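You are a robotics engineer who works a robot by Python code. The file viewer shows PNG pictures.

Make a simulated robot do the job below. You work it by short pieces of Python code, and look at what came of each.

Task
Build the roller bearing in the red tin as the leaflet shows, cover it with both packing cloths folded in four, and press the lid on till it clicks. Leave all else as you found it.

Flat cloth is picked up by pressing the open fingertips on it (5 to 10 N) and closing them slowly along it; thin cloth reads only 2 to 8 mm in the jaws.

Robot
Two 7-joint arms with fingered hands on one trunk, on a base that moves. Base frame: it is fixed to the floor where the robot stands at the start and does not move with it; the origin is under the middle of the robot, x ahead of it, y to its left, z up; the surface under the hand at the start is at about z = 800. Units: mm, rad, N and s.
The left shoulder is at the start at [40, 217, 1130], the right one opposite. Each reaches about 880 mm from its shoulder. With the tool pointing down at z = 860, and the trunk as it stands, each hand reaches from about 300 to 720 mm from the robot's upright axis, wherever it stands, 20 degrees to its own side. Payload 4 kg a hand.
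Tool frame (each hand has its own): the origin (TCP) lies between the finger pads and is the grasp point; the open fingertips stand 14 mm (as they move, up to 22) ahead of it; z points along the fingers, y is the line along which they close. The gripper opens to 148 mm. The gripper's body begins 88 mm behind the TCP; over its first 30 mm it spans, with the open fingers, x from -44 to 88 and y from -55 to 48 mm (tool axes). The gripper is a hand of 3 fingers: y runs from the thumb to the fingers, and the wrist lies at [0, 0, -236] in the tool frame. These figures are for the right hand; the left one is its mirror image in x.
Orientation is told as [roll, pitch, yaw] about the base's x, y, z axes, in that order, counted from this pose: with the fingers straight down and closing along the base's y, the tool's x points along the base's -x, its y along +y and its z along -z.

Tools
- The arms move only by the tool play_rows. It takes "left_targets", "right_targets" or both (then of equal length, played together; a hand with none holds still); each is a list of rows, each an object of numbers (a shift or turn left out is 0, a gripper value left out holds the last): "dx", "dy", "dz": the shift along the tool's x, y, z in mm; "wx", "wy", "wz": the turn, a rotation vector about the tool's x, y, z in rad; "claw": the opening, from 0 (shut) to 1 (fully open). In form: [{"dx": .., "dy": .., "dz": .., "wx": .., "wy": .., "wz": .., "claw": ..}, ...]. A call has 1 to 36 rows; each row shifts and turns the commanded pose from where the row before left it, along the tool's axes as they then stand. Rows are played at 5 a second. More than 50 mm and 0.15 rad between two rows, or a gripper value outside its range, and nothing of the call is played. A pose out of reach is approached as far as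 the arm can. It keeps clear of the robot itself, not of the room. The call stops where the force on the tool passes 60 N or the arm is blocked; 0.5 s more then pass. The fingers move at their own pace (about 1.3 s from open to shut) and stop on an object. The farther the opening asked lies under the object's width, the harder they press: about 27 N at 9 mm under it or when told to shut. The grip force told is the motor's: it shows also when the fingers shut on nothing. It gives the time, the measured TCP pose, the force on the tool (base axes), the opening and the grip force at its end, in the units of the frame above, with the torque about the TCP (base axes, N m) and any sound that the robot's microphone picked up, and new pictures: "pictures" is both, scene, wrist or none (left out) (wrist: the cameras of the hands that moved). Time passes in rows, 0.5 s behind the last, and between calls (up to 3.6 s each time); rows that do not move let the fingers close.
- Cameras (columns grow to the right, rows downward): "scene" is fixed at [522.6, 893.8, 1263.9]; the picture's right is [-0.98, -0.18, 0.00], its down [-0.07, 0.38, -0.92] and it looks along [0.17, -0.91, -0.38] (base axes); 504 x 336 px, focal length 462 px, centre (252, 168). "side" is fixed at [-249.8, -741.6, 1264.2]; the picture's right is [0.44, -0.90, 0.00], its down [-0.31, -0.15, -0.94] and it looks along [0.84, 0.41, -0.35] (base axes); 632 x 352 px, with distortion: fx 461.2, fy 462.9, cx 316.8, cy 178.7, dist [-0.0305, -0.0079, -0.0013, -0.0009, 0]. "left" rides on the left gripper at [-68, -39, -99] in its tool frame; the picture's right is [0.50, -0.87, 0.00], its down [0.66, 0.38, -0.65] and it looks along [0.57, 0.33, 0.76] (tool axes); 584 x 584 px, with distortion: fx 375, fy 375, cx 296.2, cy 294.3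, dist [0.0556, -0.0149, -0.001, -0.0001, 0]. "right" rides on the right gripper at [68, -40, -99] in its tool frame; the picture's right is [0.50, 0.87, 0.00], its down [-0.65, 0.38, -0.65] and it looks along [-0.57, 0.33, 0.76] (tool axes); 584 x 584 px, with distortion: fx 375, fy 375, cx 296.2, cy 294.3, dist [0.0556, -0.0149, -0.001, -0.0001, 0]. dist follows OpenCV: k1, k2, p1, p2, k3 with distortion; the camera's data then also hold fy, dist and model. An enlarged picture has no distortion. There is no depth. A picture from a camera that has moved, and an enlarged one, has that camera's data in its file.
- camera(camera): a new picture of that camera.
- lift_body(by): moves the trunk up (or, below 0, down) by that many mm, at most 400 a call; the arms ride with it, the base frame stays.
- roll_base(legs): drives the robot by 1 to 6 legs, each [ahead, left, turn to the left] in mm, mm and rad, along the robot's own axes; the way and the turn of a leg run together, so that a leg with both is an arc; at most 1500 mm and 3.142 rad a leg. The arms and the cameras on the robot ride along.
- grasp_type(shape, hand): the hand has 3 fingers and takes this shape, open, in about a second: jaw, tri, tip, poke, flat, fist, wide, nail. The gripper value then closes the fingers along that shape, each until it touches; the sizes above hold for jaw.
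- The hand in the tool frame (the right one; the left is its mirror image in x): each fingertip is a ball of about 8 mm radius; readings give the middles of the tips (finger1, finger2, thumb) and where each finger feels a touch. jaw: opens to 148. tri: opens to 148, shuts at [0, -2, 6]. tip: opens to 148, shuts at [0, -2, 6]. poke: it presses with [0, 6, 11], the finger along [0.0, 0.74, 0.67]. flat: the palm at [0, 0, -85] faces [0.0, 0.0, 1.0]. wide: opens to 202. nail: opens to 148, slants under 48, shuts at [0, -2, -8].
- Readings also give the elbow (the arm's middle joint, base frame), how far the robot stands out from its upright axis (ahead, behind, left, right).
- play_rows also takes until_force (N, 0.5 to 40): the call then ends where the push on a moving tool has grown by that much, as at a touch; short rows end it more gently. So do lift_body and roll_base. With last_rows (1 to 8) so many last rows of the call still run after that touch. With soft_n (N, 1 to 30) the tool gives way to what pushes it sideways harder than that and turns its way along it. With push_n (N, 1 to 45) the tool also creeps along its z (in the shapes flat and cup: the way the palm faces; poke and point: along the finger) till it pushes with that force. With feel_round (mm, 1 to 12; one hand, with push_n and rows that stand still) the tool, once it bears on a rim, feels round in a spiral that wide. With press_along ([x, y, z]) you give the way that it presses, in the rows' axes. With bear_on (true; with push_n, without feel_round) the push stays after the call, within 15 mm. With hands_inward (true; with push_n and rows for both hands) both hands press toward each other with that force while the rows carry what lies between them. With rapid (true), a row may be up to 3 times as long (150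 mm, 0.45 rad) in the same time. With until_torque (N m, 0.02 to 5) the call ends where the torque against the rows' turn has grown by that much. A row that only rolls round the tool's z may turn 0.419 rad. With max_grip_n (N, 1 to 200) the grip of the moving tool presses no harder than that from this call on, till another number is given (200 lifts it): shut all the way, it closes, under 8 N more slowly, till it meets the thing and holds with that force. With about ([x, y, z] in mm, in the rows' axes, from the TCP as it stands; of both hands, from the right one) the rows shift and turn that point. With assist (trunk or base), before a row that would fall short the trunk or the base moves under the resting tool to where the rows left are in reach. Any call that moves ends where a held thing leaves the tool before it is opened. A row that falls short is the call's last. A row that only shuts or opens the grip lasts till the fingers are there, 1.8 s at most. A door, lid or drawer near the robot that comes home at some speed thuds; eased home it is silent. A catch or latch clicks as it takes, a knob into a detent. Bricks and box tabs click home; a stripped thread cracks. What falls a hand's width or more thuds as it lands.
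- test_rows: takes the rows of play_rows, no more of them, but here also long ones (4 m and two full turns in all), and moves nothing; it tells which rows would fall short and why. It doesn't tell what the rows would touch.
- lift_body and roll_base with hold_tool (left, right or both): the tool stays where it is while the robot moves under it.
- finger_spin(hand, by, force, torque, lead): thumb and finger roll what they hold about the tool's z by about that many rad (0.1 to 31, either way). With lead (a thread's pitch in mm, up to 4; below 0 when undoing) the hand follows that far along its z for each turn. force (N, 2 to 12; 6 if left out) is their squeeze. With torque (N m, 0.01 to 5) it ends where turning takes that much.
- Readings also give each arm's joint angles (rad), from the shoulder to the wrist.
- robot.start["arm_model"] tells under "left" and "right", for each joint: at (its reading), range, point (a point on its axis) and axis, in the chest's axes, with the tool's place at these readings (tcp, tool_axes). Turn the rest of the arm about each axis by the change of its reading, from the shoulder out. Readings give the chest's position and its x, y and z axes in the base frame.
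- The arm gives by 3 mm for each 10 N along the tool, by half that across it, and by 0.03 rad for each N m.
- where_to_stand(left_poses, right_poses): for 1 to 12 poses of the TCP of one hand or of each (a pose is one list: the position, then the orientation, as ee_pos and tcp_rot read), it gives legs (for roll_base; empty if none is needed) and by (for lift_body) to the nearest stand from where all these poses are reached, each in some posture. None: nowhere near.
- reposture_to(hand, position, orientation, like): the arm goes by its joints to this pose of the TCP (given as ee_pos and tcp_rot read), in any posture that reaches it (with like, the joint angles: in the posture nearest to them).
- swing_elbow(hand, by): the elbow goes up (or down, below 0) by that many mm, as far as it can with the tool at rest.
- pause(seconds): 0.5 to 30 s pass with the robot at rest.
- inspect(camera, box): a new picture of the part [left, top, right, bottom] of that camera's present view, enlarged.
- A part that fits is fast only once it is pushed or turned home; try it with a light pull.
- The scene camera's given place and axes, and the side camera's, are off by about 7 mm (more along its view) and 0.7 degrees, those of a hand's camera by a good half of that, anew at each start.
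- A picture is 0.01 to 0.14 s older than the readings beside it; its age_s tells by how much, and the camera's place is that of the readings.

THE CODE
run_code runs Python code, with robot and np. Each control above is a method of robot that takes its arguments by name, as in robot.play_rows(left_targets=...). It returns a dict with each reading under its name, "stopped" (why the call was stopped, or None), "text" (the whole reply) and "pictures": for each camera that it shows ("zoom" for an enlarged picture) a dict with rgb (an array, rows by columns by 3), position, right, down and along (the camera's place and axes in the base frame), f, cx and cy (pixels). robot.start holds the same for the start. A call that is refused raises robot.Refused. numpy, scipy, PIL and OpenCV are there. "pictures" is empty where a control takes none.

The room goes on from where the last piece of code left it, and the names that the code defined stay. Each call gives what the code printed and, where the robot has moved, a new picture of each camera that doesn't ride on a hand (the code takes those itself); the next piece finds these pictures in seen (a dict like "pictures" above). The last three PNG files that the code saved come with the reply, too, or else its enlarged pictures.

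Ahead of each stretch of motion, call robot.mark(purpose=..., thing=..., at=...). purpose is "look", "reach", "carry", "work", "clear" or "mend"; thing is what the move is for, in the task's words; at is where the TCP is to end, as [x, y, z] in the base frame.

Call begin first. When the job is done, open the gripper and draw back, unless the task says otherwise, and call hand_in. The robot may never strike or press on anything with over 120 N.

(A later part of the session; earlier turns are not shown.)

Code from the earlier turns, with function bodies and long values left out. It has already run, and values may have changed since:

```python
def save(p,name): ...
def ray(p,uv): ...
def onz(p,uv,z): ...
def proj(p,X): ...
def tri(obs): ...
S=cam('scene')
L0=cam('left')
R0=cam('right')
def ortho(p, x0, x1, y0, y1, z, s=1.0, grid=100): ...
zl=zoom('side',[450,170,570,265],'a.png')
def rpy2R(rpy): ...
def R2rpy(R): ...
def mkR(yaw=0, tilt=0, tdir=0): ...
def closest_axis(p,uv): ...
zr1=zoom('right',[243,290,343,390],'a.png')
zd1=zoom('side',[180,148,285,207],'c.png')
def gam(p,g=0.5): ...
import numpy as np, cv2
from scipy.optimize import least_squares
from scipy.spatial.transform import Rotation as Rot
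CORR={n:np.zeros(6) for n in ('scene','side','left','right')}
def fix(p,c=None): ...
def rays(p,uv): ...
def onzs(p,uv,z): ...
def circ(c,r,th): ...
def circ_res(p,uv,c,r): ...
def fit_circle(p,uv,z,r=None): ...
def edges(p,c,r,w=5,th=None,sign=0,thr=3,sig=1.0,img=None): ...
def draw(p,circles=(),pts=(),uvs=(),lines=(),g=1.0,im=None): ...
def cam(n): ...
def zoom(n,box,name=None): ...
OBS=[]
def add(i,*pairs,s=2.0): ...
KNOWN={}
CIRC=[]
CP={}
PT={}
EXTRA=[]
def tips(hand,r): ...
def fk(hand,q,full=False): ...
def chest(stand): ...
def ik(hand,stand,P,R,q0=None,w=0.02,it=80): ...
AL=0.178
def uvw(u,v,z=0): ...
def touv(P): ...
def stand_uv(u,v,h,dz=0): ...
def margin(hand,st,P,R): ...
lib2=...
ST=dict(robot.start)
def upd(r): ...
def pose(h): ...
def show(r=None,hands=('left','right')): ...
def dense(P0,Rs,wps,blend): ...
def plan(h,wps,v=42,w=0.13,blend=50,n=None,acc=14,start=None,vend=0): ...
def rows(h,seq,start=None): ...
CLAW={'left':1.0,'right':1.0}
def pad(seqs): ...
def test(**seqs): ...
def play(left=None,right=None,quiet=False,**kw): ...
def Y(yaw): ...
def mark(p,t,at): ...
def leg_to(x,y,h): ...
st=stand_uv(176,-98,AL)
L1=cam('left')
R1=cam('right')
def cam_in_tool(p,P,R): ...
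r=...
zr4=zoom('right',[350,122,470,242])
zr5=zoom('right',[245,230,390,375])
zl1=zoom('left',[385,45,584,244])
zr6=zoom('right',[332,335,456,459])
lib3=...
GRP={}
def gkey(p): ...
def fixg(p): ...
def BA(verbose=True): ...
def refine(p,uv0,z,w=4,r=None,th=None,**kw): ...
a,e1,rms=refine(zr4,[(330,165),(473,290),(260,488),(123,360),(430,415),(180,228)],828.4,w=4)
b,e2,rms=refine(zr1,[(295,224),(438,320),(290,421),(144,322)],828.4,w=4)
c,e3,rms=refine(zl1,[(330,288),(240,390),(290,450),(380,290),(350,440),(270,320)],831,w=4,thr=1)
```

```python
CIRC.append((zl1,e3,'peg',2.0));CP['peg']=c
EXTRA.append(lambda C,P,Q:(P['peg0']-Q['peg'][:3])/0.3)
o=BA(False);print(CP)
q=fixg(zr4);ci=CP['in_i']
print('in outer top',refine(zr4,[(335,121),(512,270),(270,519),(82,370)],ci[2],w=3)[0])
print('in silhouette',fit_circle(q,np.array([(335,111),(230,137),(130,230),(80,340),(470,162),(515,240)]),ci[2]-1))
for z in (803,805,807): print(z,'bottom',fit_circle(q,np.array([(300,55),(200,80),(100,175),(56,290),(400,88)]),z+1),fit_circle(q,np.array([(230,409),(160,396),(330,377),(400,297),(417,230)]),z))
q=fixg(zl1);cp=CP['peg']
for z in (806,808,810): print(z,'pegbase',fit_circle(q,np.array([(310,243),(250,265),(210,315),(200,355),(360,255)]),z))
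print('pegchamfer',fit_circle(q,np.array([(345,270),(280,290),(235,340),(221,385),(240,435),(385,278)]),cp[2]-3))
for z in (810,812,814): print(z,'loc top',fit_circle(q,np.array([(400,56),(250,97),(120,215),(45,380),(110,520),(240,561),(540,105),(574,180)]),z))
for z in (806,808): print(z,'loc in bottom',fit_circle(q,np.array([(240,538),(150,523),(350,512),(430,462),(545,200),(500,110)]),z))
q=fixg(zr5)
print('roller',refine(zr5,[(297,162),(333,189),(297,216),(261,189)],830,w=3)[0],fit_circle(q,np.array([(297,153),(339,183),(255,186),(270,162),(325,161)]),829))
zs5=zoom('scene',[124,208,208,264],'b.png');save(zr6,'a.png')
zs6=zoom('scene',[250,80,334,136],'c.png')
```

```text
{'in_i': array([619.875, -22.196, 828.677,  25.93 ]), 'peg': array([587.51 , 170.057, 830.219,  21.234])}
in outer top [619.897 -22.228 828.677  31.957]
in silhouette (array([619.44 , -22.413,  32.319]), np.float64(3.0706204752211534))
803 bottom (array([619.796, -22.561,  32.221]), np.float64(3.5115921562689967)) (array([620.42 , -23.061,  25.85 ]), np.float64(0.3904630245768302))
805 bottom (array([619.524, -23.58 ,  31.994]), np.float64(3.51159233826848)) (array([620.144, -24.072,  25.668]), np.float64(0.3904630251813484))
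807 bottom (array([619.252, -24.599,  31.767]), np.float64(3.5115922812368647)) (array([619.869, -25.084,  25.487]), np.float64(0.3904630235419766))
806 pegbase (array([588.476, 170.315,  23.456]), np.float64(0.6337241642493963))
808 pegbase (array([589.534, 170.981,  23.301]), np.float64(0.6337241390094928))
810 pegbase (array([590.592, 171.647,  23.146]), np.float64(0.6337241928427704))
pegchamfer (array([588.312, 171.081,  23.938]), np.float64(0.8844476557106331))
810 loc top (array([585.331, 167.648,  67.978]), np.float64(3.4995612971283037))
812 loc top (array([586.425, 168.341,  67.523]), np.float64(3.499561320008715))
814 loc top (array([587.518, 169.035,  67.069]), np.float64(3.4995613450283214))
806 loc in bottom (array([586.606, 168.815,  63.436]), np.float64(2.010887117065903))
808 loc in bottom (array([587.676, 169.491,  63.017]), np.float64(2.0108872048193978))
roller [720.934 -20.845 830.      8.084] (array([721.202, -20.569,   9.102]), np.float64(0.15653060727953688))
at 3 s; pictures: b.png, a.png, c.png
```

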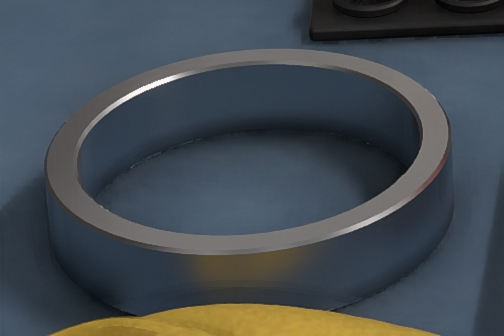

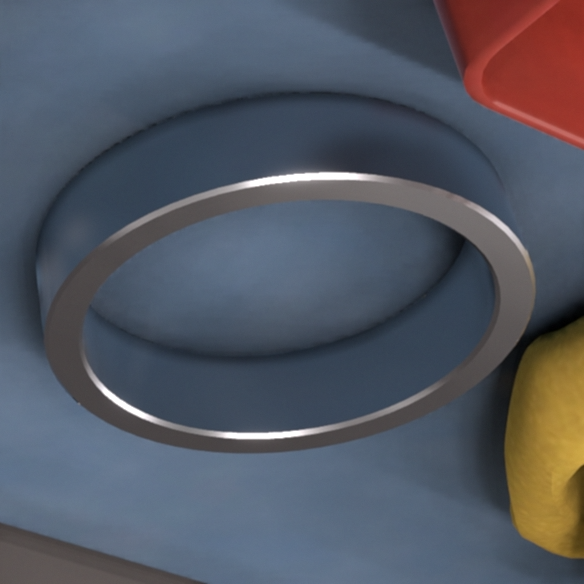

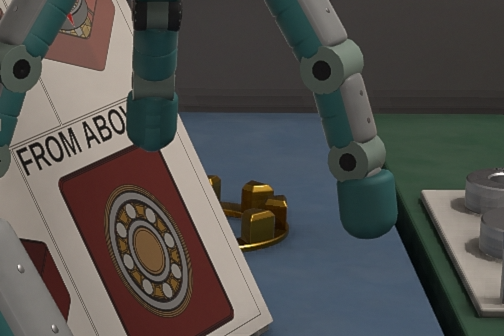

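```python
a,e1,rms=refine(zr6,[(330,199),(200,222),(84,345),(250,439),(420,400),(502,290)],828.7,w=4);print(a,len(e1),rms)
b,e2,rms=refine(zs5,[(250,63),(78,165),(200,236),(424,130),(350,212)],828.7,w=4);print(b,len(e2),rms)
CIRC.append((zr6,e1,'out_i',2.0));CIRC.append((zs5,e2,'out_i',2.0));CP['out_i']=a
EXTRA.append(lambda C,P,Q:(Q['out_i'][2]-Q['in_i'][2])/0.3)
o=BA();print(CP)
print('outer sil',fit_circle(fixg(zr6),np.array([(320,172),(200,190),(100,245),(45,340),(535,290),(480,210)]),CP['out_i'][2]-1))
zc=zoom('side',[467,218,527,258],'a.png')
for z in (803,805): print(z,fit_circle(fixg(zl),np.array([(175,262),(205,295),(290,310),(345,303),(364,283)]),z))
print(onzs(fixg(zs6),[(240,249),(270,246),(289,232),(256,183),(258,209),(277,196),(213,177)],803))
print(onzs(fixg(zs6),[(256,184),(258,210),(277,196),(213,177)],821))
print(onzs(fixg(zl),[(268,268),(330,266),(351,246),(328,220),(269,202),(212,204),(189,221),(206,248)],821))
```

```text
[808.686 180.763 828.7    53.387] 63 0.32935919619490206
[808.422 184.661 828.7    52.514] 42 0.4923770421763732
scene [ 4.846 -2.225 -0.823  3.987  5.546  5.613]
side [-3.494  0.906 -7.38   3.535 -0.083 -6.954]
left [ 0.325 -2.18  -6.922  3.902  0.564 -3.016]
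right [0.443 1.243 3.668 4.751 3.257 3.65 ]
rms 0.3448376719354154
{'in_i': array([621.314, -21.986, 828.141,  25.944]), 'peg': array([587.948, 169.187, 830.399,  21.218]), 'out_i': array([809.954, 180.074, 828.11 ,  53.149])}
outer sil (array([809.596, 179.926,  61.707]), np.float64(1.723545158247616))
803 (array([ 698.973, -701.563,   52.272]), np.float64(2.840300175795318))
805 (array([ 694.839, -701.736,   52.046]), np.float64(2.8402998538128963))
[[ 661.411 -659.581  803.   ]
 [ 644.752 -668.57   803.   ]
 [ 636.271 -699.475  803.   ]
 [ 666.061 -805.865  803.   ]
 [ 659.143 -746.265  803.   ]
 [ 650.318 -777.628  803.   ]
 [ 694.367 -815.734  803.   ]]
[[ 660.085 -737.584  821.   ]
 [ 653.45  -680.442  821.   ]
 [ 645.171 -712.724  821.   ]
 [ 687.509 -749.349  821.   ]]
[[ 659.303 -704.349  821.   ]
 [ 677.689 -735.12   821.   ]
 [ 709.32  -743.922  821.   ]
 [ 739.157 -729.378  821.   ]
 [ 748.999 -695.428  821.   ]
 [ 730.29  -664.986  821.   ]
 [ 700.088 -656.06   821.   ]
 [ 668.677 -669.964  821.   ]]
at 3 s; pictures: a.png
```

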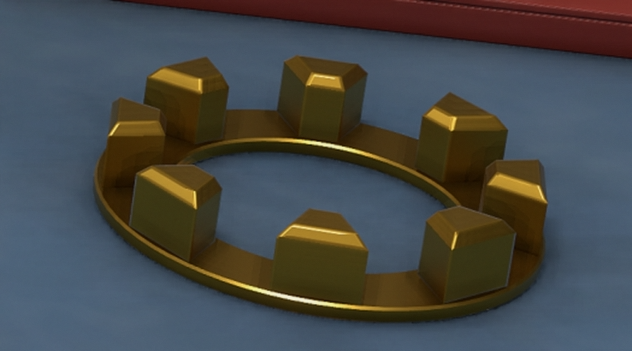

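```python
ring=CP['in_i'][:3].copy()
sR=plan('right',[([560,-380,990],Y(0.15),0.95),([560,-620,965],Y(0.12),0.9),([690,-703,905],Y(0.105),0.88)],blend=100,v=45)
sL=plan('left',[([630,20,940],Y(0.178),0.66),([ring[0],ring[1],872],Y(0.178),0.62)],blend=60,n=len(sR))
r=test(left=sL,right=sR)
```

```text
18 rows: every row is in reach
left fingertips at the last pose, as now bent (base frame): [[683.0, 32.0, 866.0], [544.0, 7.0, 866.0], [635.0, -102.0, 865.0]]
right fingertips at the last pose, as now bent (base frame): [[614.0, -671.0, 899.0], [756.0, -656.0, 899.0], [698.0, -786.0, 899.0]]
at 3 s; pictures: scene, side
```

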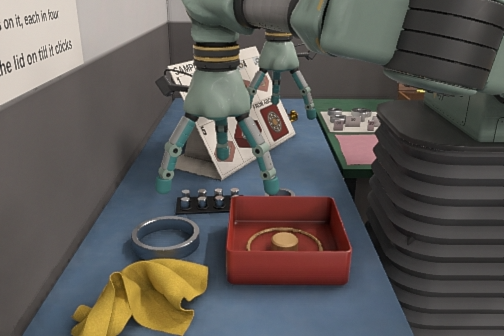

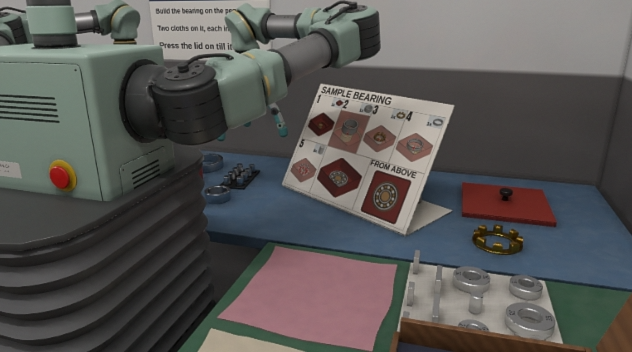

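```python
mark('reach','inner ring (left hand) and cage (right hand)',[ring[0],ring[1],872])
r=play(left=sL,right=sR)
L2=cam('left');R2=cam('right');save(draw(fix(L2),circles=[(CP['in_i'][:3],26)]),'a.png');save(R2,'b.png')
print(ST['left_fingertips'],ST['right_fingertips'])
```

```text
t 7.7 stopped None base [192.1, -68.0, 0.179] chest [196.5, -68.7, 1129.5] []
  left [619.9, -20.8, 870.9] [-0.002, 0.001, 0.179] F [0.1, 0.1, 0.3] T [0.02, -0.03, 0.0] w 91.9 gf 0.1 q [1.539, 0.176, -1.597, 1.775, -2.208, 1.873, -0.567] elb [547.1, 250.0, 1118.8]
  right [688.9, -703.6, 903.9] [0.0, 0.0, 0.108] F [0.0, -0.2, 0.2] T [0.0, 0.0, 0.03] w 130.7 gf 0.0 q [1.826, 1.395, -1.861, 0.976, -2.121, 1.897, 0.607] elb [421.3, -605.2, 1145.3]
[[-46.9, 27.6, 5.9], [46.8, 26.9, 6.0], [-0.4, -53.6, 5.5]] [[63.9, 36.9, 6.7], [-64.4, 37.0, 7.1], [-0.1, -74.4, 6.3]]
at 8 s; pictures: scene, side, a.png, b.png
```

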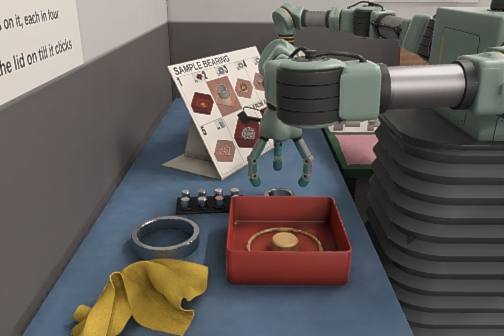

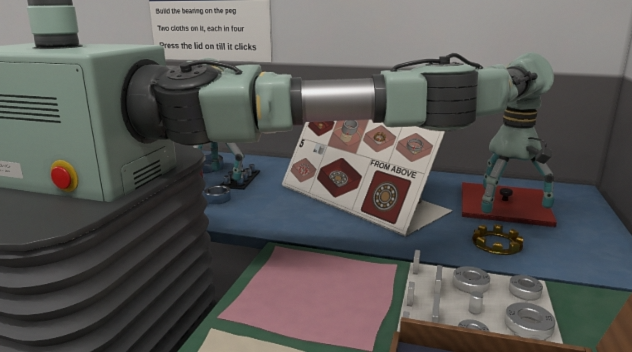

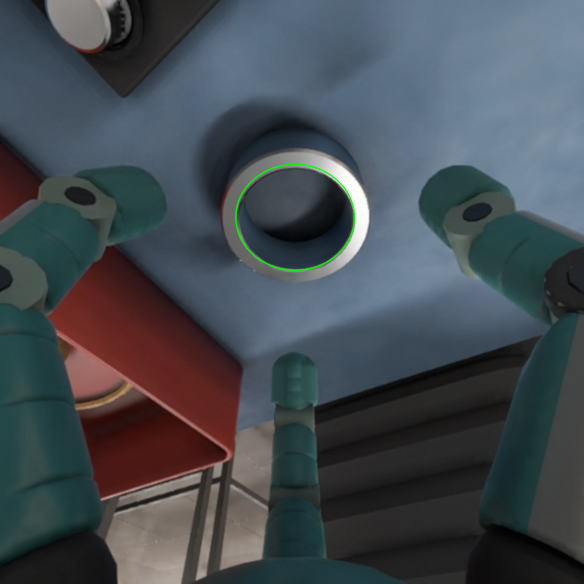

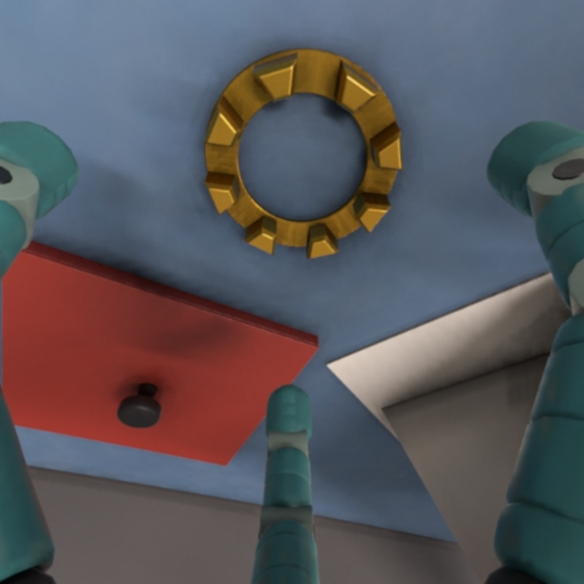

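```python
zl2=zoom('left',[205,115,385,295]);zr7=zoom('right',[190,35,420,265],'a.png');zr8=zoom('right',[10,200,340,530],'b.png')
a,e1,rms=refine(zl2,proj(fix(zl2),circ(CP['in_i'][:3]+[-1,-0.3,0],25.9,np.linspace(0,6,8))),828.2,w=7);print(a,len(e1),rms)
CIRC.append((zl2,e1,'in_i',2.0))
S2=cam('scene')
im=np.concatenate([cv2.resize(p['rgb'][240:336,50:230],None,fx=3,fy=3) for p in (S,S2)],0);save(im,'c.png')
```

```text
[620.526 -22.522 828.2    25.304] 34 0.5086956046056262
at 8 s; pictures: a.png, b.png, c.png
```

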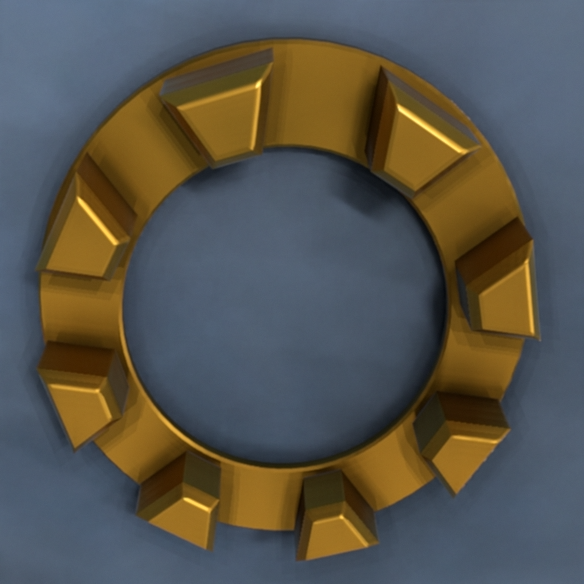

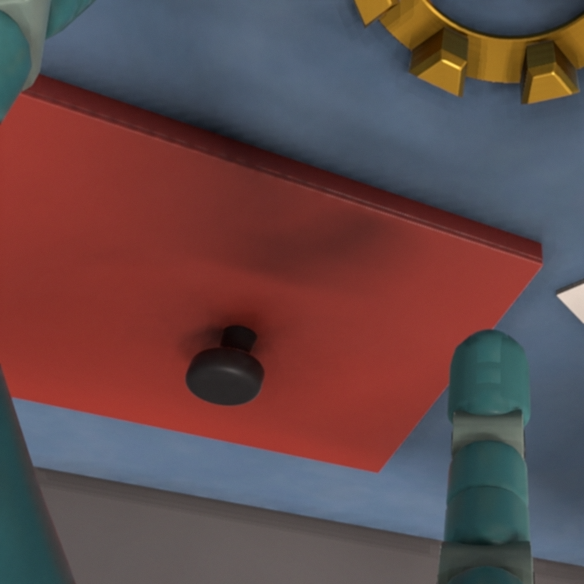

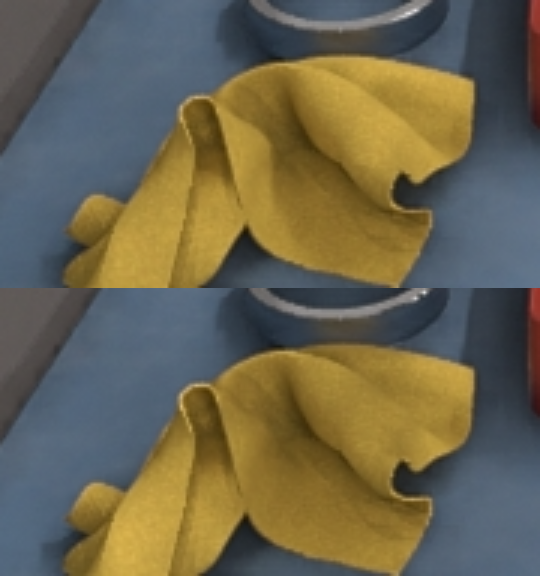

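```python
CIRC.pop()
for k,(a,b) in enumerate([((180,523),(325,66)),((335,537),(186,72)),((463,462),(132,110)),((505,310),(176,177)),((427,156),(320,221)),((218,127),(475,223)),((85,250),(517,175)),((78,412),(462,108))]):
    add('c%d'%k,(zr7,a),(zc,b),s=4)
add('c3',(zs6,(258,211)),s=2);add('c4',(zs6,(277,197)),s=2);add('c5',(zs6,(256,185)),s=2)
add('lidFL',(zr8,(542,264)),(zl,(135,153)),s=2);add('lidFLb',(zr8,(541,244)),(zl,(135,170)),s=2);add('lidBL',(zr8,(379,472)),(zl,(135,45)),s=2)
add('lfFoot',(zr8,(557,294)),(zl,(101,150)),s=2);add('knob',(zr8,(224,382)),(zl,(299,73)),s=3)
add('rack2',(L2,(124,95)),s=3) if False else None
q=fix(zl2);print(onz(fix(L2),(124,95),805),onz(fix(L2),(229,456),867),onz(fix(L2),(75,20),830))
a,e1,rms=refine(zl2,proj(q,circ(CP['in_i'][:3]+[-1,-0.3,0],26,np.linspace(0,6,8))),828.2,w=4,sign=1);print(a,len(e1),rms)
save(draw(q,circles=[(a[:3],a[3])],uvs=e1),'a.png')
o=BA();print(CP);print({k:v.round(1) for k,v in PT.items() if k[0] in 'clk'})
print([(i,np.round(proj(fixg(p),PT[i])[0]-uv,1).tolist()) for p,uv,i,s in OBS if np.abs(proj(fixg(p),PT[i])[0]-uv).max()>1.2*s])
```

```text
[686.054  27.826 805.   ] [507.895  60.18  867.   ] [709.938  17.311 830.   ]
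[619.896 -21.932 828.2    26.022] 50 0.2656449394386396
scene [ 7.339 -4.426 -0.739  1.664  2.204  4.599]
side [-1.106  3.871 -3.94   4.821 -2.716  0.297]
left [ 0.052 -1.781 -7.282  3.37   0.412 -3.205]
right [0.631 2.11  3.142 5.199 3.881 3.406]
rms 0.37713028396092907
{'in_i': array([621.515, -21.399, 828.583,  25.966]), 'peg': array([588.045, 169.689, 831.314,  21.195]), 'out_i': array([810.062, 180.802, 828.547,  53.145])}
{'cr1': array([ 204. , -329.1,  797.2]), 'lfBL': array([ 777.9, -121.7,  806.5]), 'lfTR': array([ 769.5, -570. , 1071.2]), 'c0': array([ 734.7, -695.2,  821.2]), 'c1': array([ 717.8, -664.3,  820.2]), 'c2': array([ 685.8, -655.4,  822.3]), 'c3': array([ 657. , -670.6,  821. ]), 'c4': array([ 646.5, -702.2,  821.8]), 'c5': array([ 663.9, -733.8,  820.3]), 'c6': array([ 695.3, -741.8,  820.1]), 'c7': array([ 723.8, -727.3,  821.8]), 'knob': array([ 904.9, -693.4,  843.6]), 'lfFoot': array([ 812.5, -582.7,  803.7]), 'lidBL': array([ 995.1, -572.1,  814.4]), 'lidFL': array([ 792.3, -607.8,  813.4]), 'lidFLb': array([ 791.3, -608.6,  802.7])}
[('tFR', [-5.5, 0.6]), ('peg0', [-2.1, 3.7]), ('in0', [0.1, 13.7]), ('c5', [-5.8, 0.4])]
at 8 s; pictures: a.png
```

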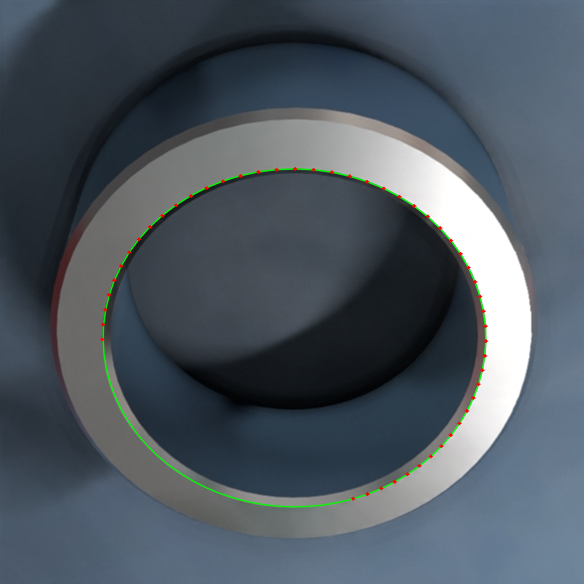

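```python
OBS[:]=[o for o in OBS if not(o[2]=='in0' and o[0] is zr1)]
CIRC.append((zl2,e1,'in_i',2.0));add('rack',(L2,(124,95)),s=2);add('r7',(L2,(75,20)),s=2.5)
o=BA();print(CP)
cage=np.mean([PT['c%d'%k] for k in range(8)],0);print(cage,fit_circle(fixg(zr7),np.array([(290,40),(150,92),(47,230),(41,310),(255,530),(410,495),(520,355),(500,165)]),803.5))
ring=CP['in_i'][:3].copy()
sR=plan('right',[([cage[0],cage[1],850],Y(0.1),0.84),([cage[0],cage[1],819],Y(0.1),0.8)],v=22,acc=8,blend=20)
sL=plan('left',[([ring[0],ring[1],822.5],Y(0.178),0.54)],v=22,acc=8,n=len(sR))
mark('reach','inner ring (left hand) and cage (right hand)',[ring[0],ring[1],822.5])
r=play(left=sL,right=sR)
L3=cam('left');R3=cam('right');save(L3,'a.png');save(R3,'b.png')
```

```text
scene [ 8.067 -4.171 -0.758  2.163  2.15   4.926]
side [-0.938  3.798 -4.808  4.862 -2.947  0.108]
left [-0.184 -2.676 -7.52   1.073 -0.278  1.837]
right [0.768 1.799 2.419 5.076 4.124 3.078]
rms 0.3127026795897801
{'in_i': array([620.833, -21.631, 828.908,  25.972]), 'peg': array([587.412, 169.69 , 831.506,  21.238]), 'out_i': array([809.354, 180.765, 828.87 ,  53.164])}
[ 689.898 -699.092  821.553] (array([ 689.725, -699.037,   51.553]), np.float64(2.315690602578456))
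t 9.7 stopped None base [192.1, -68.0, 0.179] chest [196.4, -69.2, 1129.1] []
  left [622.2, -22.3, 823.5] [-0.002, 0.001, 0.179] F [0.2, 0.1, 0.2] T [0.01, -0.01, 0.03] w 80.1 gf 0.1 q [1.447, 0.171, -1.634, 1.749, -2.281, 1.824, -0.559] elb [543.9, 247.2, 1082.4]
  right [690.6, -699.5, 819.3] [0.0, 0.002, 0.099] F [-0.2, 0.3, -0.2] T [0.0, 0.0, 0.04] w 116.7 gf 0.0 q [1.607, 1.367, -1.92, 0.958, -1.845, 1.573, 0.75] elb [431.3, -601.9, 1126.5]
at 10 s; pictures: scene, side, a.png, b.png
```

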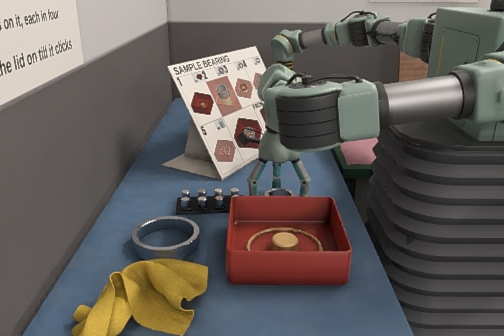

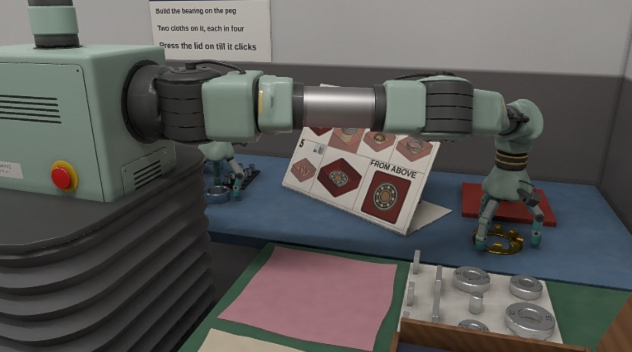

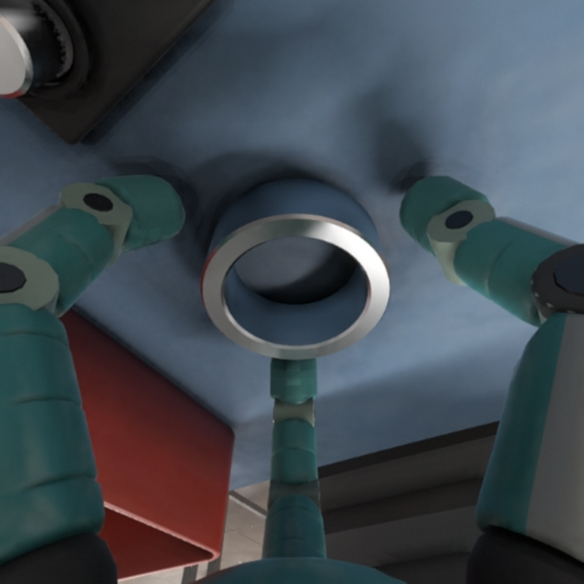

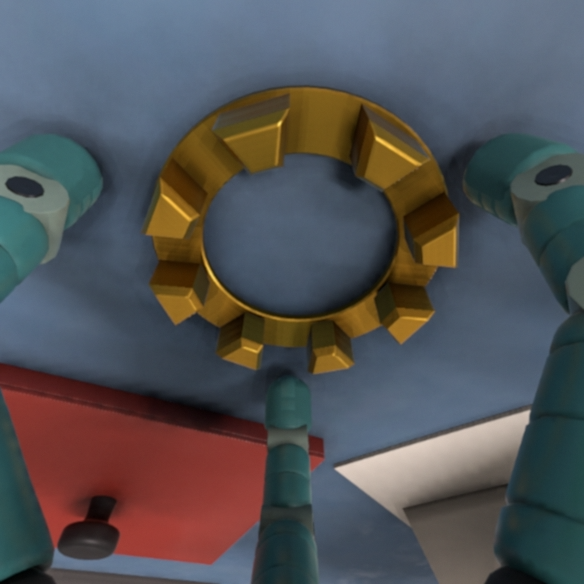

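```python
zr9=zoom('right',[60,60,530,420]);q=fixg(zr9)
T=tips('right',ST);P,R=pose('right')
save(draw(q,circles=[(t,8) for t in T]+[([cage[0],cage[1],803.5],51.5)],pts=[P]),'a.png')
zl3=zoom('left',[100,120,490,430]);q=fixg(zl3);T=tips('left',ST)
save(draw(q,circles=[(t,8) for t in T]+[(CP['in_i'][:3],26)],pts=[pose('left')[0]]),'b.png')
print(ST['right_fingertips'],ST['left_fingertips'])
print(cam_in_tool(zr9,*pose('right'))[0],cam_in_tool(zl3,*pose('left'))[0],cam_in_tool(R3,*pose('right'))[0])
```

```text
[[58.3, 34.0, 5.9], [-57.4, 34.0, 6.6], [-0.5, -66.7, 5.9]] [[-42.0, 23.8, 6.8], [42.2, 23.8, 5.6], [-0.2, -48.0, 6.1]]
[ 68.372 -40.862 -99.563] [-68.027 -39.863 -99.589] [ 68.372 -40.862 -99.563]
at 10 s; pictures: a.png, b.png
```

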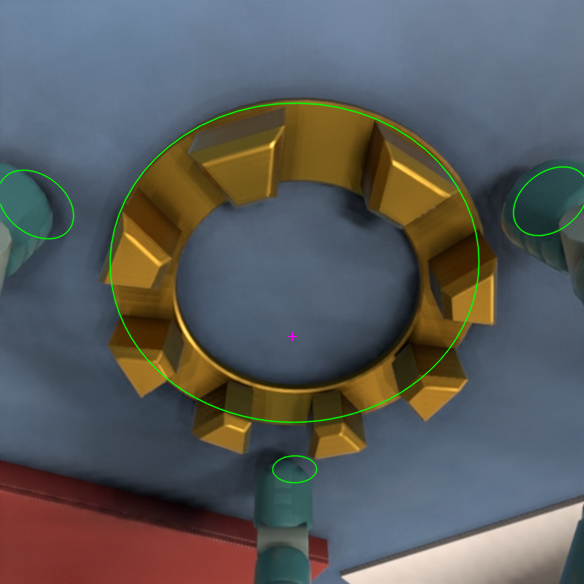

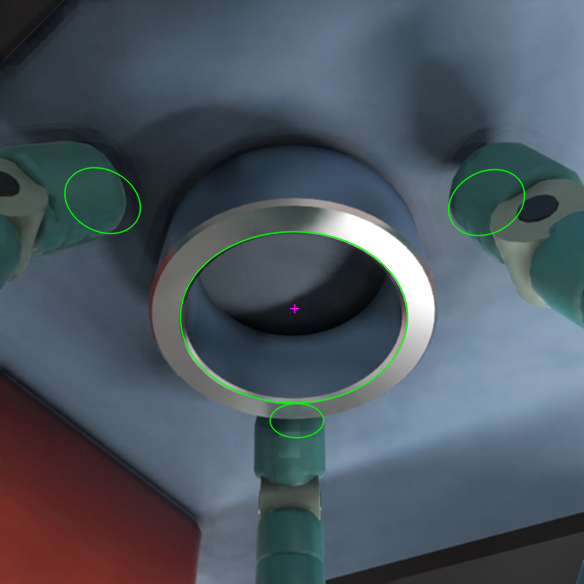

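```python
EXTRA.append(lambda C,P,Q:[(C['right'][0]+0.14*C['right'][4]-5.5)/0.4,(C['left'][0]+0.14*C['left'][4]-1.6)/0.4])
def hold(h,n,c0=None,c1=None,d=(0,0,0)):
    P,R=pose(h);return [(P+np.array(d,float),R,None if c1 is None else c0+(c1-c0)*(k+1)/n) for k in range(n)]
P,R=pose('right');d=np.array([-3.2,4.4,0])
sR=[(P+d*0.5,R,0.79),(P+d,R,0.77),(P+d,R,0.72),(P+d,R,0.67),(P+d,R,0.6),(P+d,R,0.55)]
P,R=pose('left');sL=[(P,R,c) for c in (0.53,0.51,0.47,0.43,0.37,0.32)]
r=play(left=sL,right=sR,max_grip_n=14);print(r['text'])
L4=cam('left');R4=cam('right');save(L4,'a.png');save(R4,'b.png')
```

```text
t 11.9 stopped None base [192.1, -68.0, 0.179] chest [196.4, -69.3, 1129.1] [('left_touch', [[-27.2, 16.3, 5.7], [29.1, 17.2, 5.2], [0.3, -33.0, 5.2]]), ('right_touch', [[42.0, 25.5, 6.7], [-40.8, 26.0, 6.4], [0.0, -51.0, 5.6]])]
  left [622.0, -22.1, 823.0] [-0.002, 0.001, 0.179] F [0.2, 0.0, -0.1] T [0.04, -0.07, 0.0] w 61.9 gf 14.3 q [1.447, 0.171, -1.634, 1.749, -2.283, 1.824, -0.559] elb [543.2, 249.8, 1081.6]
  right [686.7, -695.2, 819.2] [0.0, 0.002, 0.099] F [0.5, 0.3, 0.0] T [0.0, -0.01, -0.03] w 92.6 gf 14.0 q [1.616, 1.386, -1.916, 1.005, -1.862, 1.571, 0.78] elb [426.2, -604.3, 1125.3]
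time: 11.9
left_ee_pos: [622.0, -22.1, 823.0]
left_tcp_rot: [-0.002, 0.001, 0.179]
left_contact_force: [0.2, 0.0, -0.1]
left_mean force: [-0.34, 0.13, 0.16]
left_torque: [0.04, -0.07, 0.0]
left_grip_width: 61.9
left_grip_force: 14.3
left_shape: jaw
left_fingertips: [[-31.3, 17.5, 5.8], [33.8, 18.1, 5.1], [-0.1, -39.3, 4.9]]
left_touch: [[-27.2, 16.3, 5.7], [29.1, 17.2, 5.2], [0.3, -33.0, 5.2]]
left_joint angles: [1.447, 0.171, -1.634, 1.749, -2.283, 1.824, -0.559]
left_elbow: [543.2, 249.8, 1081.6]
right_ee_pos: [686.7, -695.2, 819.2]
right_tcp_rot: [0.0, 0.002, 0.099]
right_contact_force: [0.5, 0.3, 0.0]
right_mean force: [-0.14, 0.03, -0.23]
right_torque: [0.0, -0.01, -0.03]
right_grip_width: 92.6
right_grip_force: 14.0
right_shape: jaw
right_fingertips: [[48.0, 26.8, 6.2], [-45.8, 25.3, 5.9], [-0.1, -56.5, 6.2]]
right_touch: [[42.0, 25.5, 6.7], [-40.8, 26.0, 6.4], [0.0, -51.0, 5.6]]
right_joint angles: [1.616, 1.386, -1.916, 1.005, -1.862, 1.571, 0.78]
right_elbow: [426.2, -604.3, 1125.3]
left joints allow a turn about the tool's z of: [2.618, -4.014]
right joints allow a turn about the tool's z of: [2.269, -3.665]
trunk travel left (down, up): [-300.0, 206.0]
robot x, y, heading: [192.1, -68.0, 0.179]
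stands out: [526.0, 276.0, 299.0, 789.0]
chest position: [196.4, -69.3, 1129.1]
chest axes: [[0.9842, 0.1768, -0.0041], [-0.1768, 0.9842, 0.0028], [0.0045, -0.002, 1.0]]
at 12 s; pictures: scene, side, a.png, b.png
```

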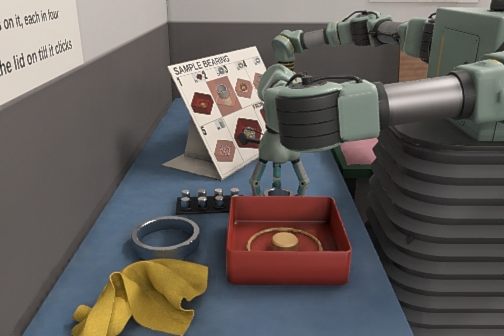

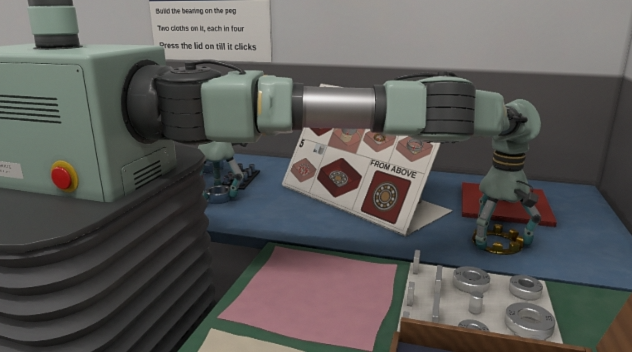

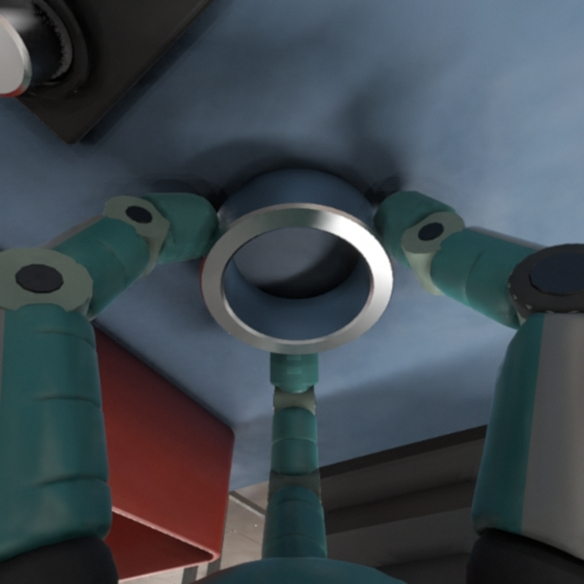

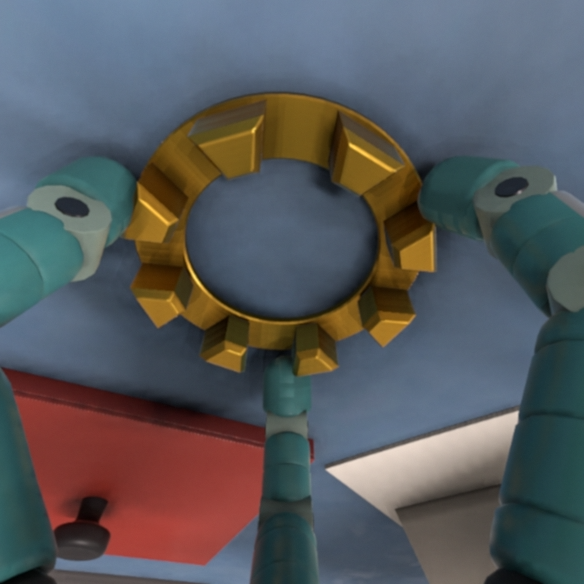

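```python
zl4=zoom('left',[180,150,410,380])
peg=CP['peg'][:3].copy()
P,R=pose('right')
sR=plan('right',[([P[0],P[1],880],None,None),([565,-640,915],None,None),([545,-420,925],Y(0.45),None)],v=32,blend=60,acc=10)
P,R=pose('left')
sL=plan('left',[([P[0],P[1],903],None,None),([peg[0],peg[1],903],None,None),([peg[0],peg[1],866],None,None)],v=32,blend=[40,28],acc=10,n=len(sR))
test(left=sL,right=sR)
mark('carry','inner ring',[peg[0],peg[1],866])
r=play(left=sL,right=sR)
L5=cam('left');R5=cam('right');save(L5,'a.png');save(R5,'b.png')
```

```text
16 rows: every row is in reach
left fingertips at the last pose, as now bent (base frame): [[615.0, 193.0, 863.0], [551.0, 183.0, 862.0], [594.0, 132.0, 862.0]]
right fingertips at the last pose, as now bent (base frame): [[491.0, -417.0, 920.0], [576.0, -377.0, 920.0], [570.0, -471.0, 920.0]]
t 14.1 stopped stopped in row 9 (right hand): the held thing left the tool; the commanded pose is now the measured one base [192.1, -68.0, 0.179] chest [196.5, -70.6, 1129.9] [('left_touch', [[-27.1, 16.0, 4.8], [28.9, 15.9, 4.7], [-0.1, -34.0, 4.9]])]
  left [614.5, 28.1, 903.8] [0.011, 0.001, 0.175] F [0.6, -0.4, -3.7] T [0.01, 0.02, -0.02] w 61.9 gf 14.1 q [1.606, 0.305, -1.578, 1.874, -2.157, 1.911, -0.62] elb [531.8, 296.0, 1144.6]
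  right [587.5, -642.7, 909.5] [-0.001, 0.0, 0.101] F [1.3, -1.1, -0.1] T [0.0, 0.04, -0.01] w 80.8 gf 0.1 q [1.906, 1.742, -1.773, 1.663, -2.335, 2.098, 0.855] elb [306.4, -636.1, 1112.8]
at 14 s; pictures: scene, side, a.png, b.png
```

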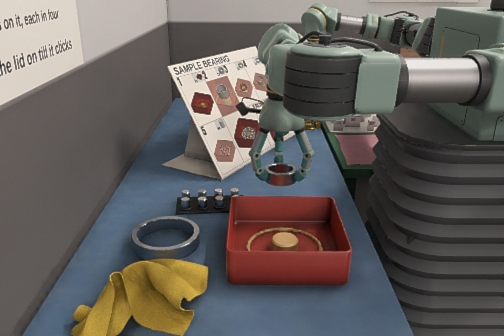

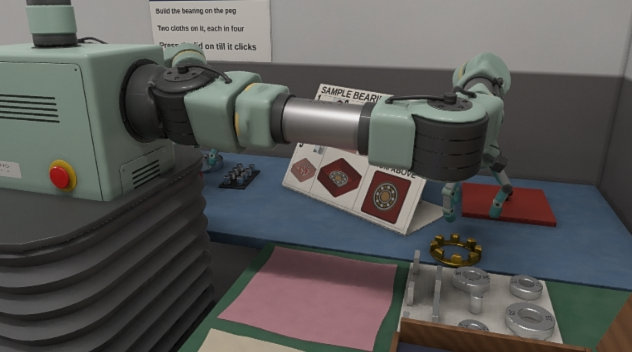

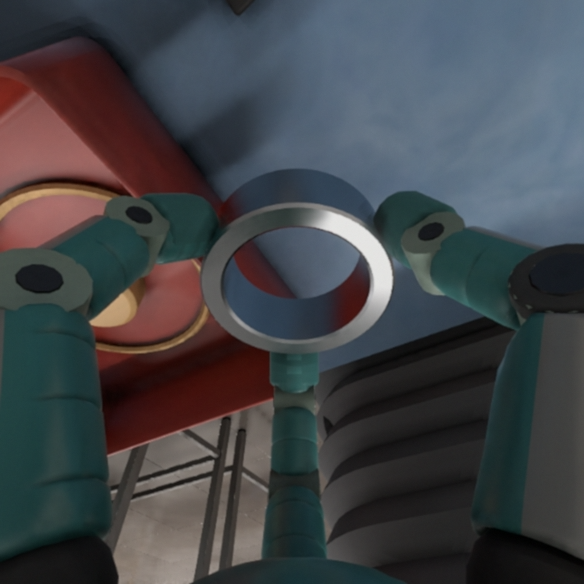

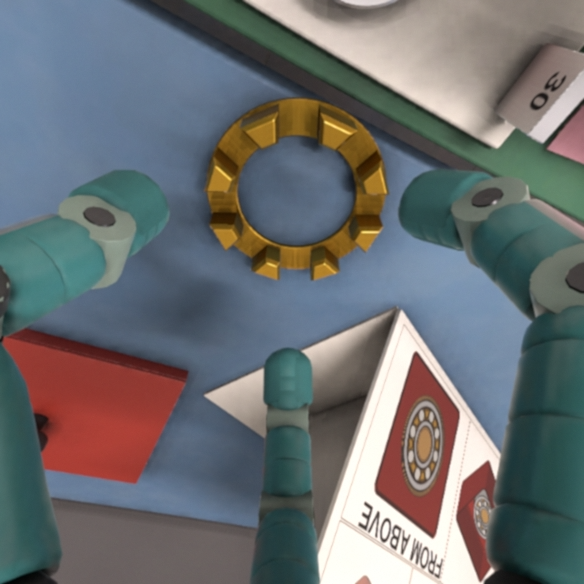

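```python
print(r['text'][:300])
zr10=zoom('right',[190,80,405,295],'a.png');zr11=zoom('right',[284,0,584,300],'b.png');zc2=zoom('side',[400,220,520,300],'c.png')
o=BA();print(CP)
```

```text
time: 14.1
left_ee_pos: [614.5, 28.1, 903.8]
left_tcp_rot: [0.011, 0.001, 0.175]
left_contact_force: [0.6, -0.4, -3.7]
left_torque: [0.01, 0.02, -0.02]
left_grip_width: 61.9
left_grip_force: 14.1
left_shape: jaw
left_fingertips: [[-31.3, 17.5, 5.8], [33.8, 18.1, 5.1], [-0.1, -39.3, 4.9]]
left_touch:
scene [12.635 -3.798 -0.097  2.007  2.423  4.838]
side [-2.806  4.907 -7.166  4.508 -3.786  0.779]
left [ 1.481  0.565 -4.195  0.135 -0.104  1.676]
right [ 4.841 -0.774  0.464  5.436  3.52   3.326]
rms 0.3340204266292824
{'in_i': array([615.875, -21.066, 829.016,  25.926]), 'peg': array([582.561, 169.9  , 831.642,  21.213]), 'out_i': array([804.144, 180.806, 828.96 ,  53.054])}
at 14 s; pictures: a.png, b.png, c.png
```

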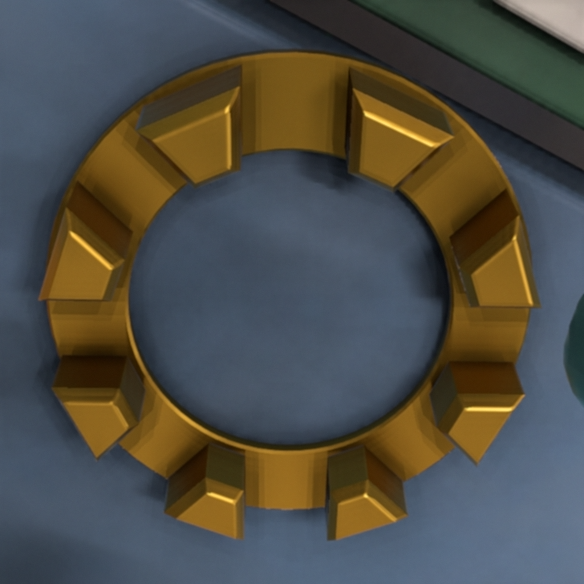

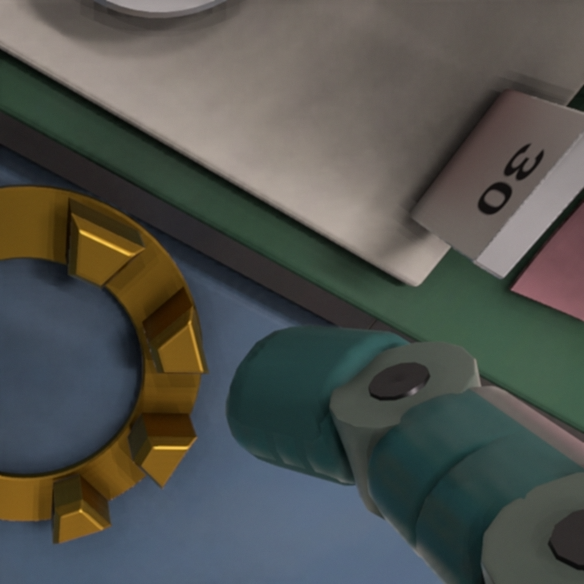

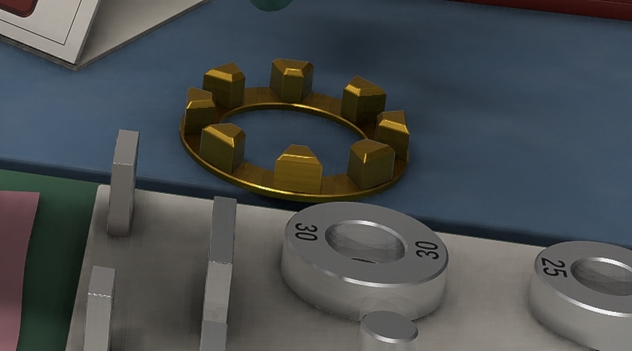

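```python
q=fixg(zr10)
cor=[(139,138),(241,86),(352,87),(454,141),(523,219),(540,308),(524,394),(477,464),(408,515),(330,541),(243,539),(163,513),(99,459),(52,386),(39,300),(71,211)]
Pc=onzs(q,cor,818.5);cc=Pc.mean(0);print(cc)
d=Pc-cc;print(np.hypot(d[:,0],d[:,1]).round(1));ang=np.degrees(np.arctan2(d[:,1],d[:,0]));print(ang.round(1))
mid=(Pc[0::2]+Pc[1::2])/2-cc;print('apothem',np.hypot(mid[:,0],mid[:,1]).round(1),'width',np.linalg.norm(Pc[0::2]-Pc[1::2],axis=1).round(1),'dir',(np.degrees(np.arctan2(mid[:,1],mid[:,0]))%45).round(1))
a,e,rms=refine(zr10,[(290,149),(131,290),(451,290),(290,450),(170,400),(410,400)],805.5,w=4);print('inner',a,len(e),rms)
# as held before
a4,e4,rms=refine(R4,[(290,159),(186,235),(380,235),(283,321),(215,296),(352,297)],805.5,w=3);print('R4',a4,len(e4),rms)
Rr=rpy2R([0,0.002,0.099]);print('in tool',Rr.T@(a4[:3]-np.array([686.7,-695.2,819.2])), R4['position'])
b4,eb,rms=refine(zl4,proj(fix(zl4),circ([619,-24,829],26,np.linspace(0,6,8))),829,w=14,sign=1);print(b4,len(eb),rms)
Rl=rpy2R([-0.002,0.001,0.179]);print('ring in tool',Rl.T@(b4[:3]-np.array([622.0,-22.1,823.0])),zl4['position'])
save(draw(fix(zl4),circles=[(b4[:3],b4[3])],uvs=eb),'a.png');save(draw(fix(R4),circles=[(a4[:3],a4[3])],uvs=e4),'b.png')
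```

```text
[ 600.809 -625.149  818.5  ]
[49.3 50.6 50.8 49.9 50.8 50.  50.1 49.9 50.1 50.6 50.4 50.7 49.8 50.5 50.6 49.7]
[-111.1 -134.4 -156.1 -179.6  157.4  135.9  113.6   91.4   68.3   46.3   22.9    0.5  -22.1  -44.7  -66.6  -89.1]
apothem [48.9 49.3 49.5 49.1 49.5 49.6 49.2 49.2] width [20.2 20.5 18.8 19.3 19.3 19.7 19.7 19.6] dir [12.1 12.3 11.7 12.5 12.2 11.7 11.5 12.3]
inner [ 600.006 -626.061  805.5     34.092] 56 0.3633655572889114
R4 [ 685.203 -697.862  805.5     34.36 ] 59 0.42652328193282646
in tool [ 1.725 -2.501 13.703] [ 623.7 -742.8  918.8]
[620.013 -23.295 829.     25.057] 35 0.49064730596809863
ring in tool [ 2.174 -0.834 -5.996] [696.  -49.1 922.7]
at 14 s; pictures: a.png, b.png
```

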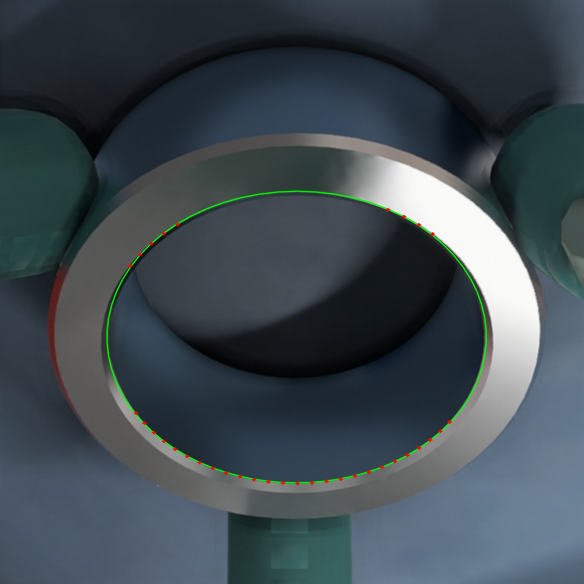

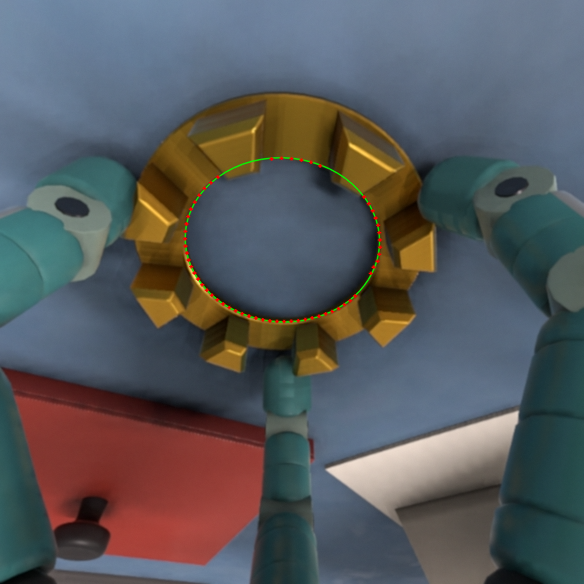

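```python
cage=np.array([600.3,-625.6,802.5])
print('block top',tri([(fixg(zr11),(502,277)),(fixg(zc2),(119,130))]),tri([(fixg(zr11),(474,262)),(fixg(zc2),(139,131))]),'foot',onz(fixg(zr11),(413,216),806))
print('ring gauge',fit_circle(fixg(zc2),np.array([(284,232),(365,203),(448,242),(370,275),(310,260)]),826),onz(fixg(zr11),(165,18),806))
psi=np.radians(-33);Rc=Y(psi);Pg=cage+Rc[:,1]*13;Pg[2]=819;print(Pg)
T=[Pg+Rc@np.array([r_*np.cos(a_),r_*np.sin(a_),6]) for r_ in (79,) for a_ in np.radians([30,150,270])];print(T)
save(draw(fixg(R5),circles=[(t,12) for t in T]+[(t+[0,0,25],12) for t in T]),'a.png');save(draw(fixg(zc2),circles=[(t,12) for t in T]+[(t+[0,0,25],12) for t in T]),'b.png')
```

```text
block top (array([ 505.837, -567.241,  842.277]), [0.6901999275428417, 0.6901999275429572]) (array([ 507.596, -575.431,  842.888]), [0.6743253537030564, 0.6743253537029437]) foot [ 507.089 -572.557  806.   ]
ring gauge (array([ 491.281, -674.103,   31.952]), np.float64(3.1485606951753105)) [ 513.832 -650.764  806.   ]
[ 607.38  -614.697  819.   ]
[array([ 571.515, -544.308,  813.   ]), array([ 686.272, -618.832,  813.   ]), array([ 564.354, -680.952,  813.   ])]
at 14 s; pictures: a.png, b.png
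```

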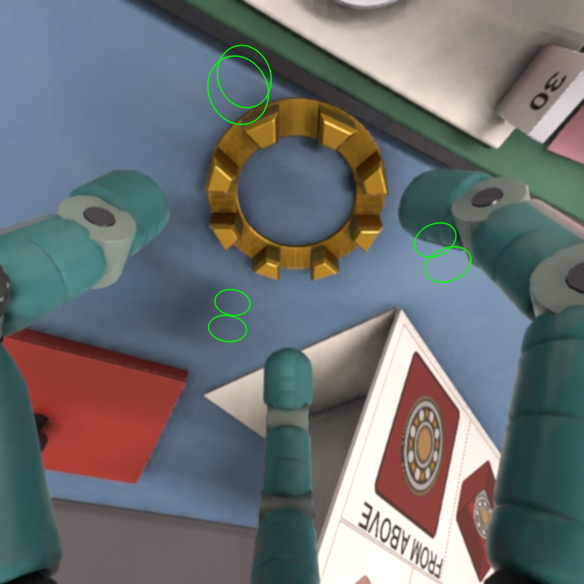

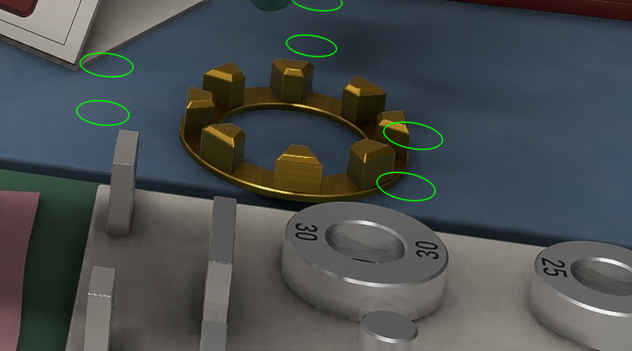

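```python
CLAW['right']=0.55
sR=plan('right',[([Pg[0],Pg[1],868],Rc,0.92),(Pg,Rc,0.92)],v=26,blend=25,acc=9)
sL=plan('left',[([586,171,903],Y(0.178),None),([586,171,866],None,None)],v=30,blend=28,acc=10,n=len(sR))
test(left=sL,right=sR)
mark('mend','cage',Pg)
r=play(left=sL,right=sR)
L6=cam('left');R6=cam('right');save(L6,'a.png');save(R6,'b.png');print(ST['right_fingertips'])
```

```text
10 rows: every row is in reach
left fingertips at the last pose, as now bent (base frame): [[611.0, 196.0, 861.0], [547.0, 185.0, 860.0], [591.0, 134.0, 861.0]]
right fingertips at the last pose, as now bent (base frame): [[585.0, -571.0, 814.0], [655.0, -616.0, 814.0], [580.0, -655.0, 814.0]]
t 16.5 stopped None base [192.0, -68.0, 0.179] chest [195.1, -67.2, 1129.6] [('left_touch', [[-27.1, 15.6, 5.0], [30.2, 16.0, 4.3], [0.5, -33.8, 5.1]])]
  left [585.1, 172.1, 867.1] [-0.004, -0.001, 0.176] F [-0.4, -0.7, -2.6] T [0.04, 0.02, -0.02] w 61.9 gf 14.0 q [1.566, 0.712, -1.653, 2.066, -2.182, 1.801, -0.78] elb [444.1, 419.3, 1127.1]
  right [606.4, -613.7, 821.0] [-0.002, -0.005, -0.578] F [0.5, 0.0, -0.3] T [0.01, 0.01, -0.04] w 134.4 gf 0.0 q [1.852, 1.669, -2.051, 1.672, -2.114, 1.639, 1.85] elb [329.6, -636.6, 1114.7]
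[[65.3, 37.2, 5.4], [-64.3, 37.7, 6.5], [-0.5, -75.5, 5.6]]
at 17 s; pictures: scene, side, a.png, b.png
```

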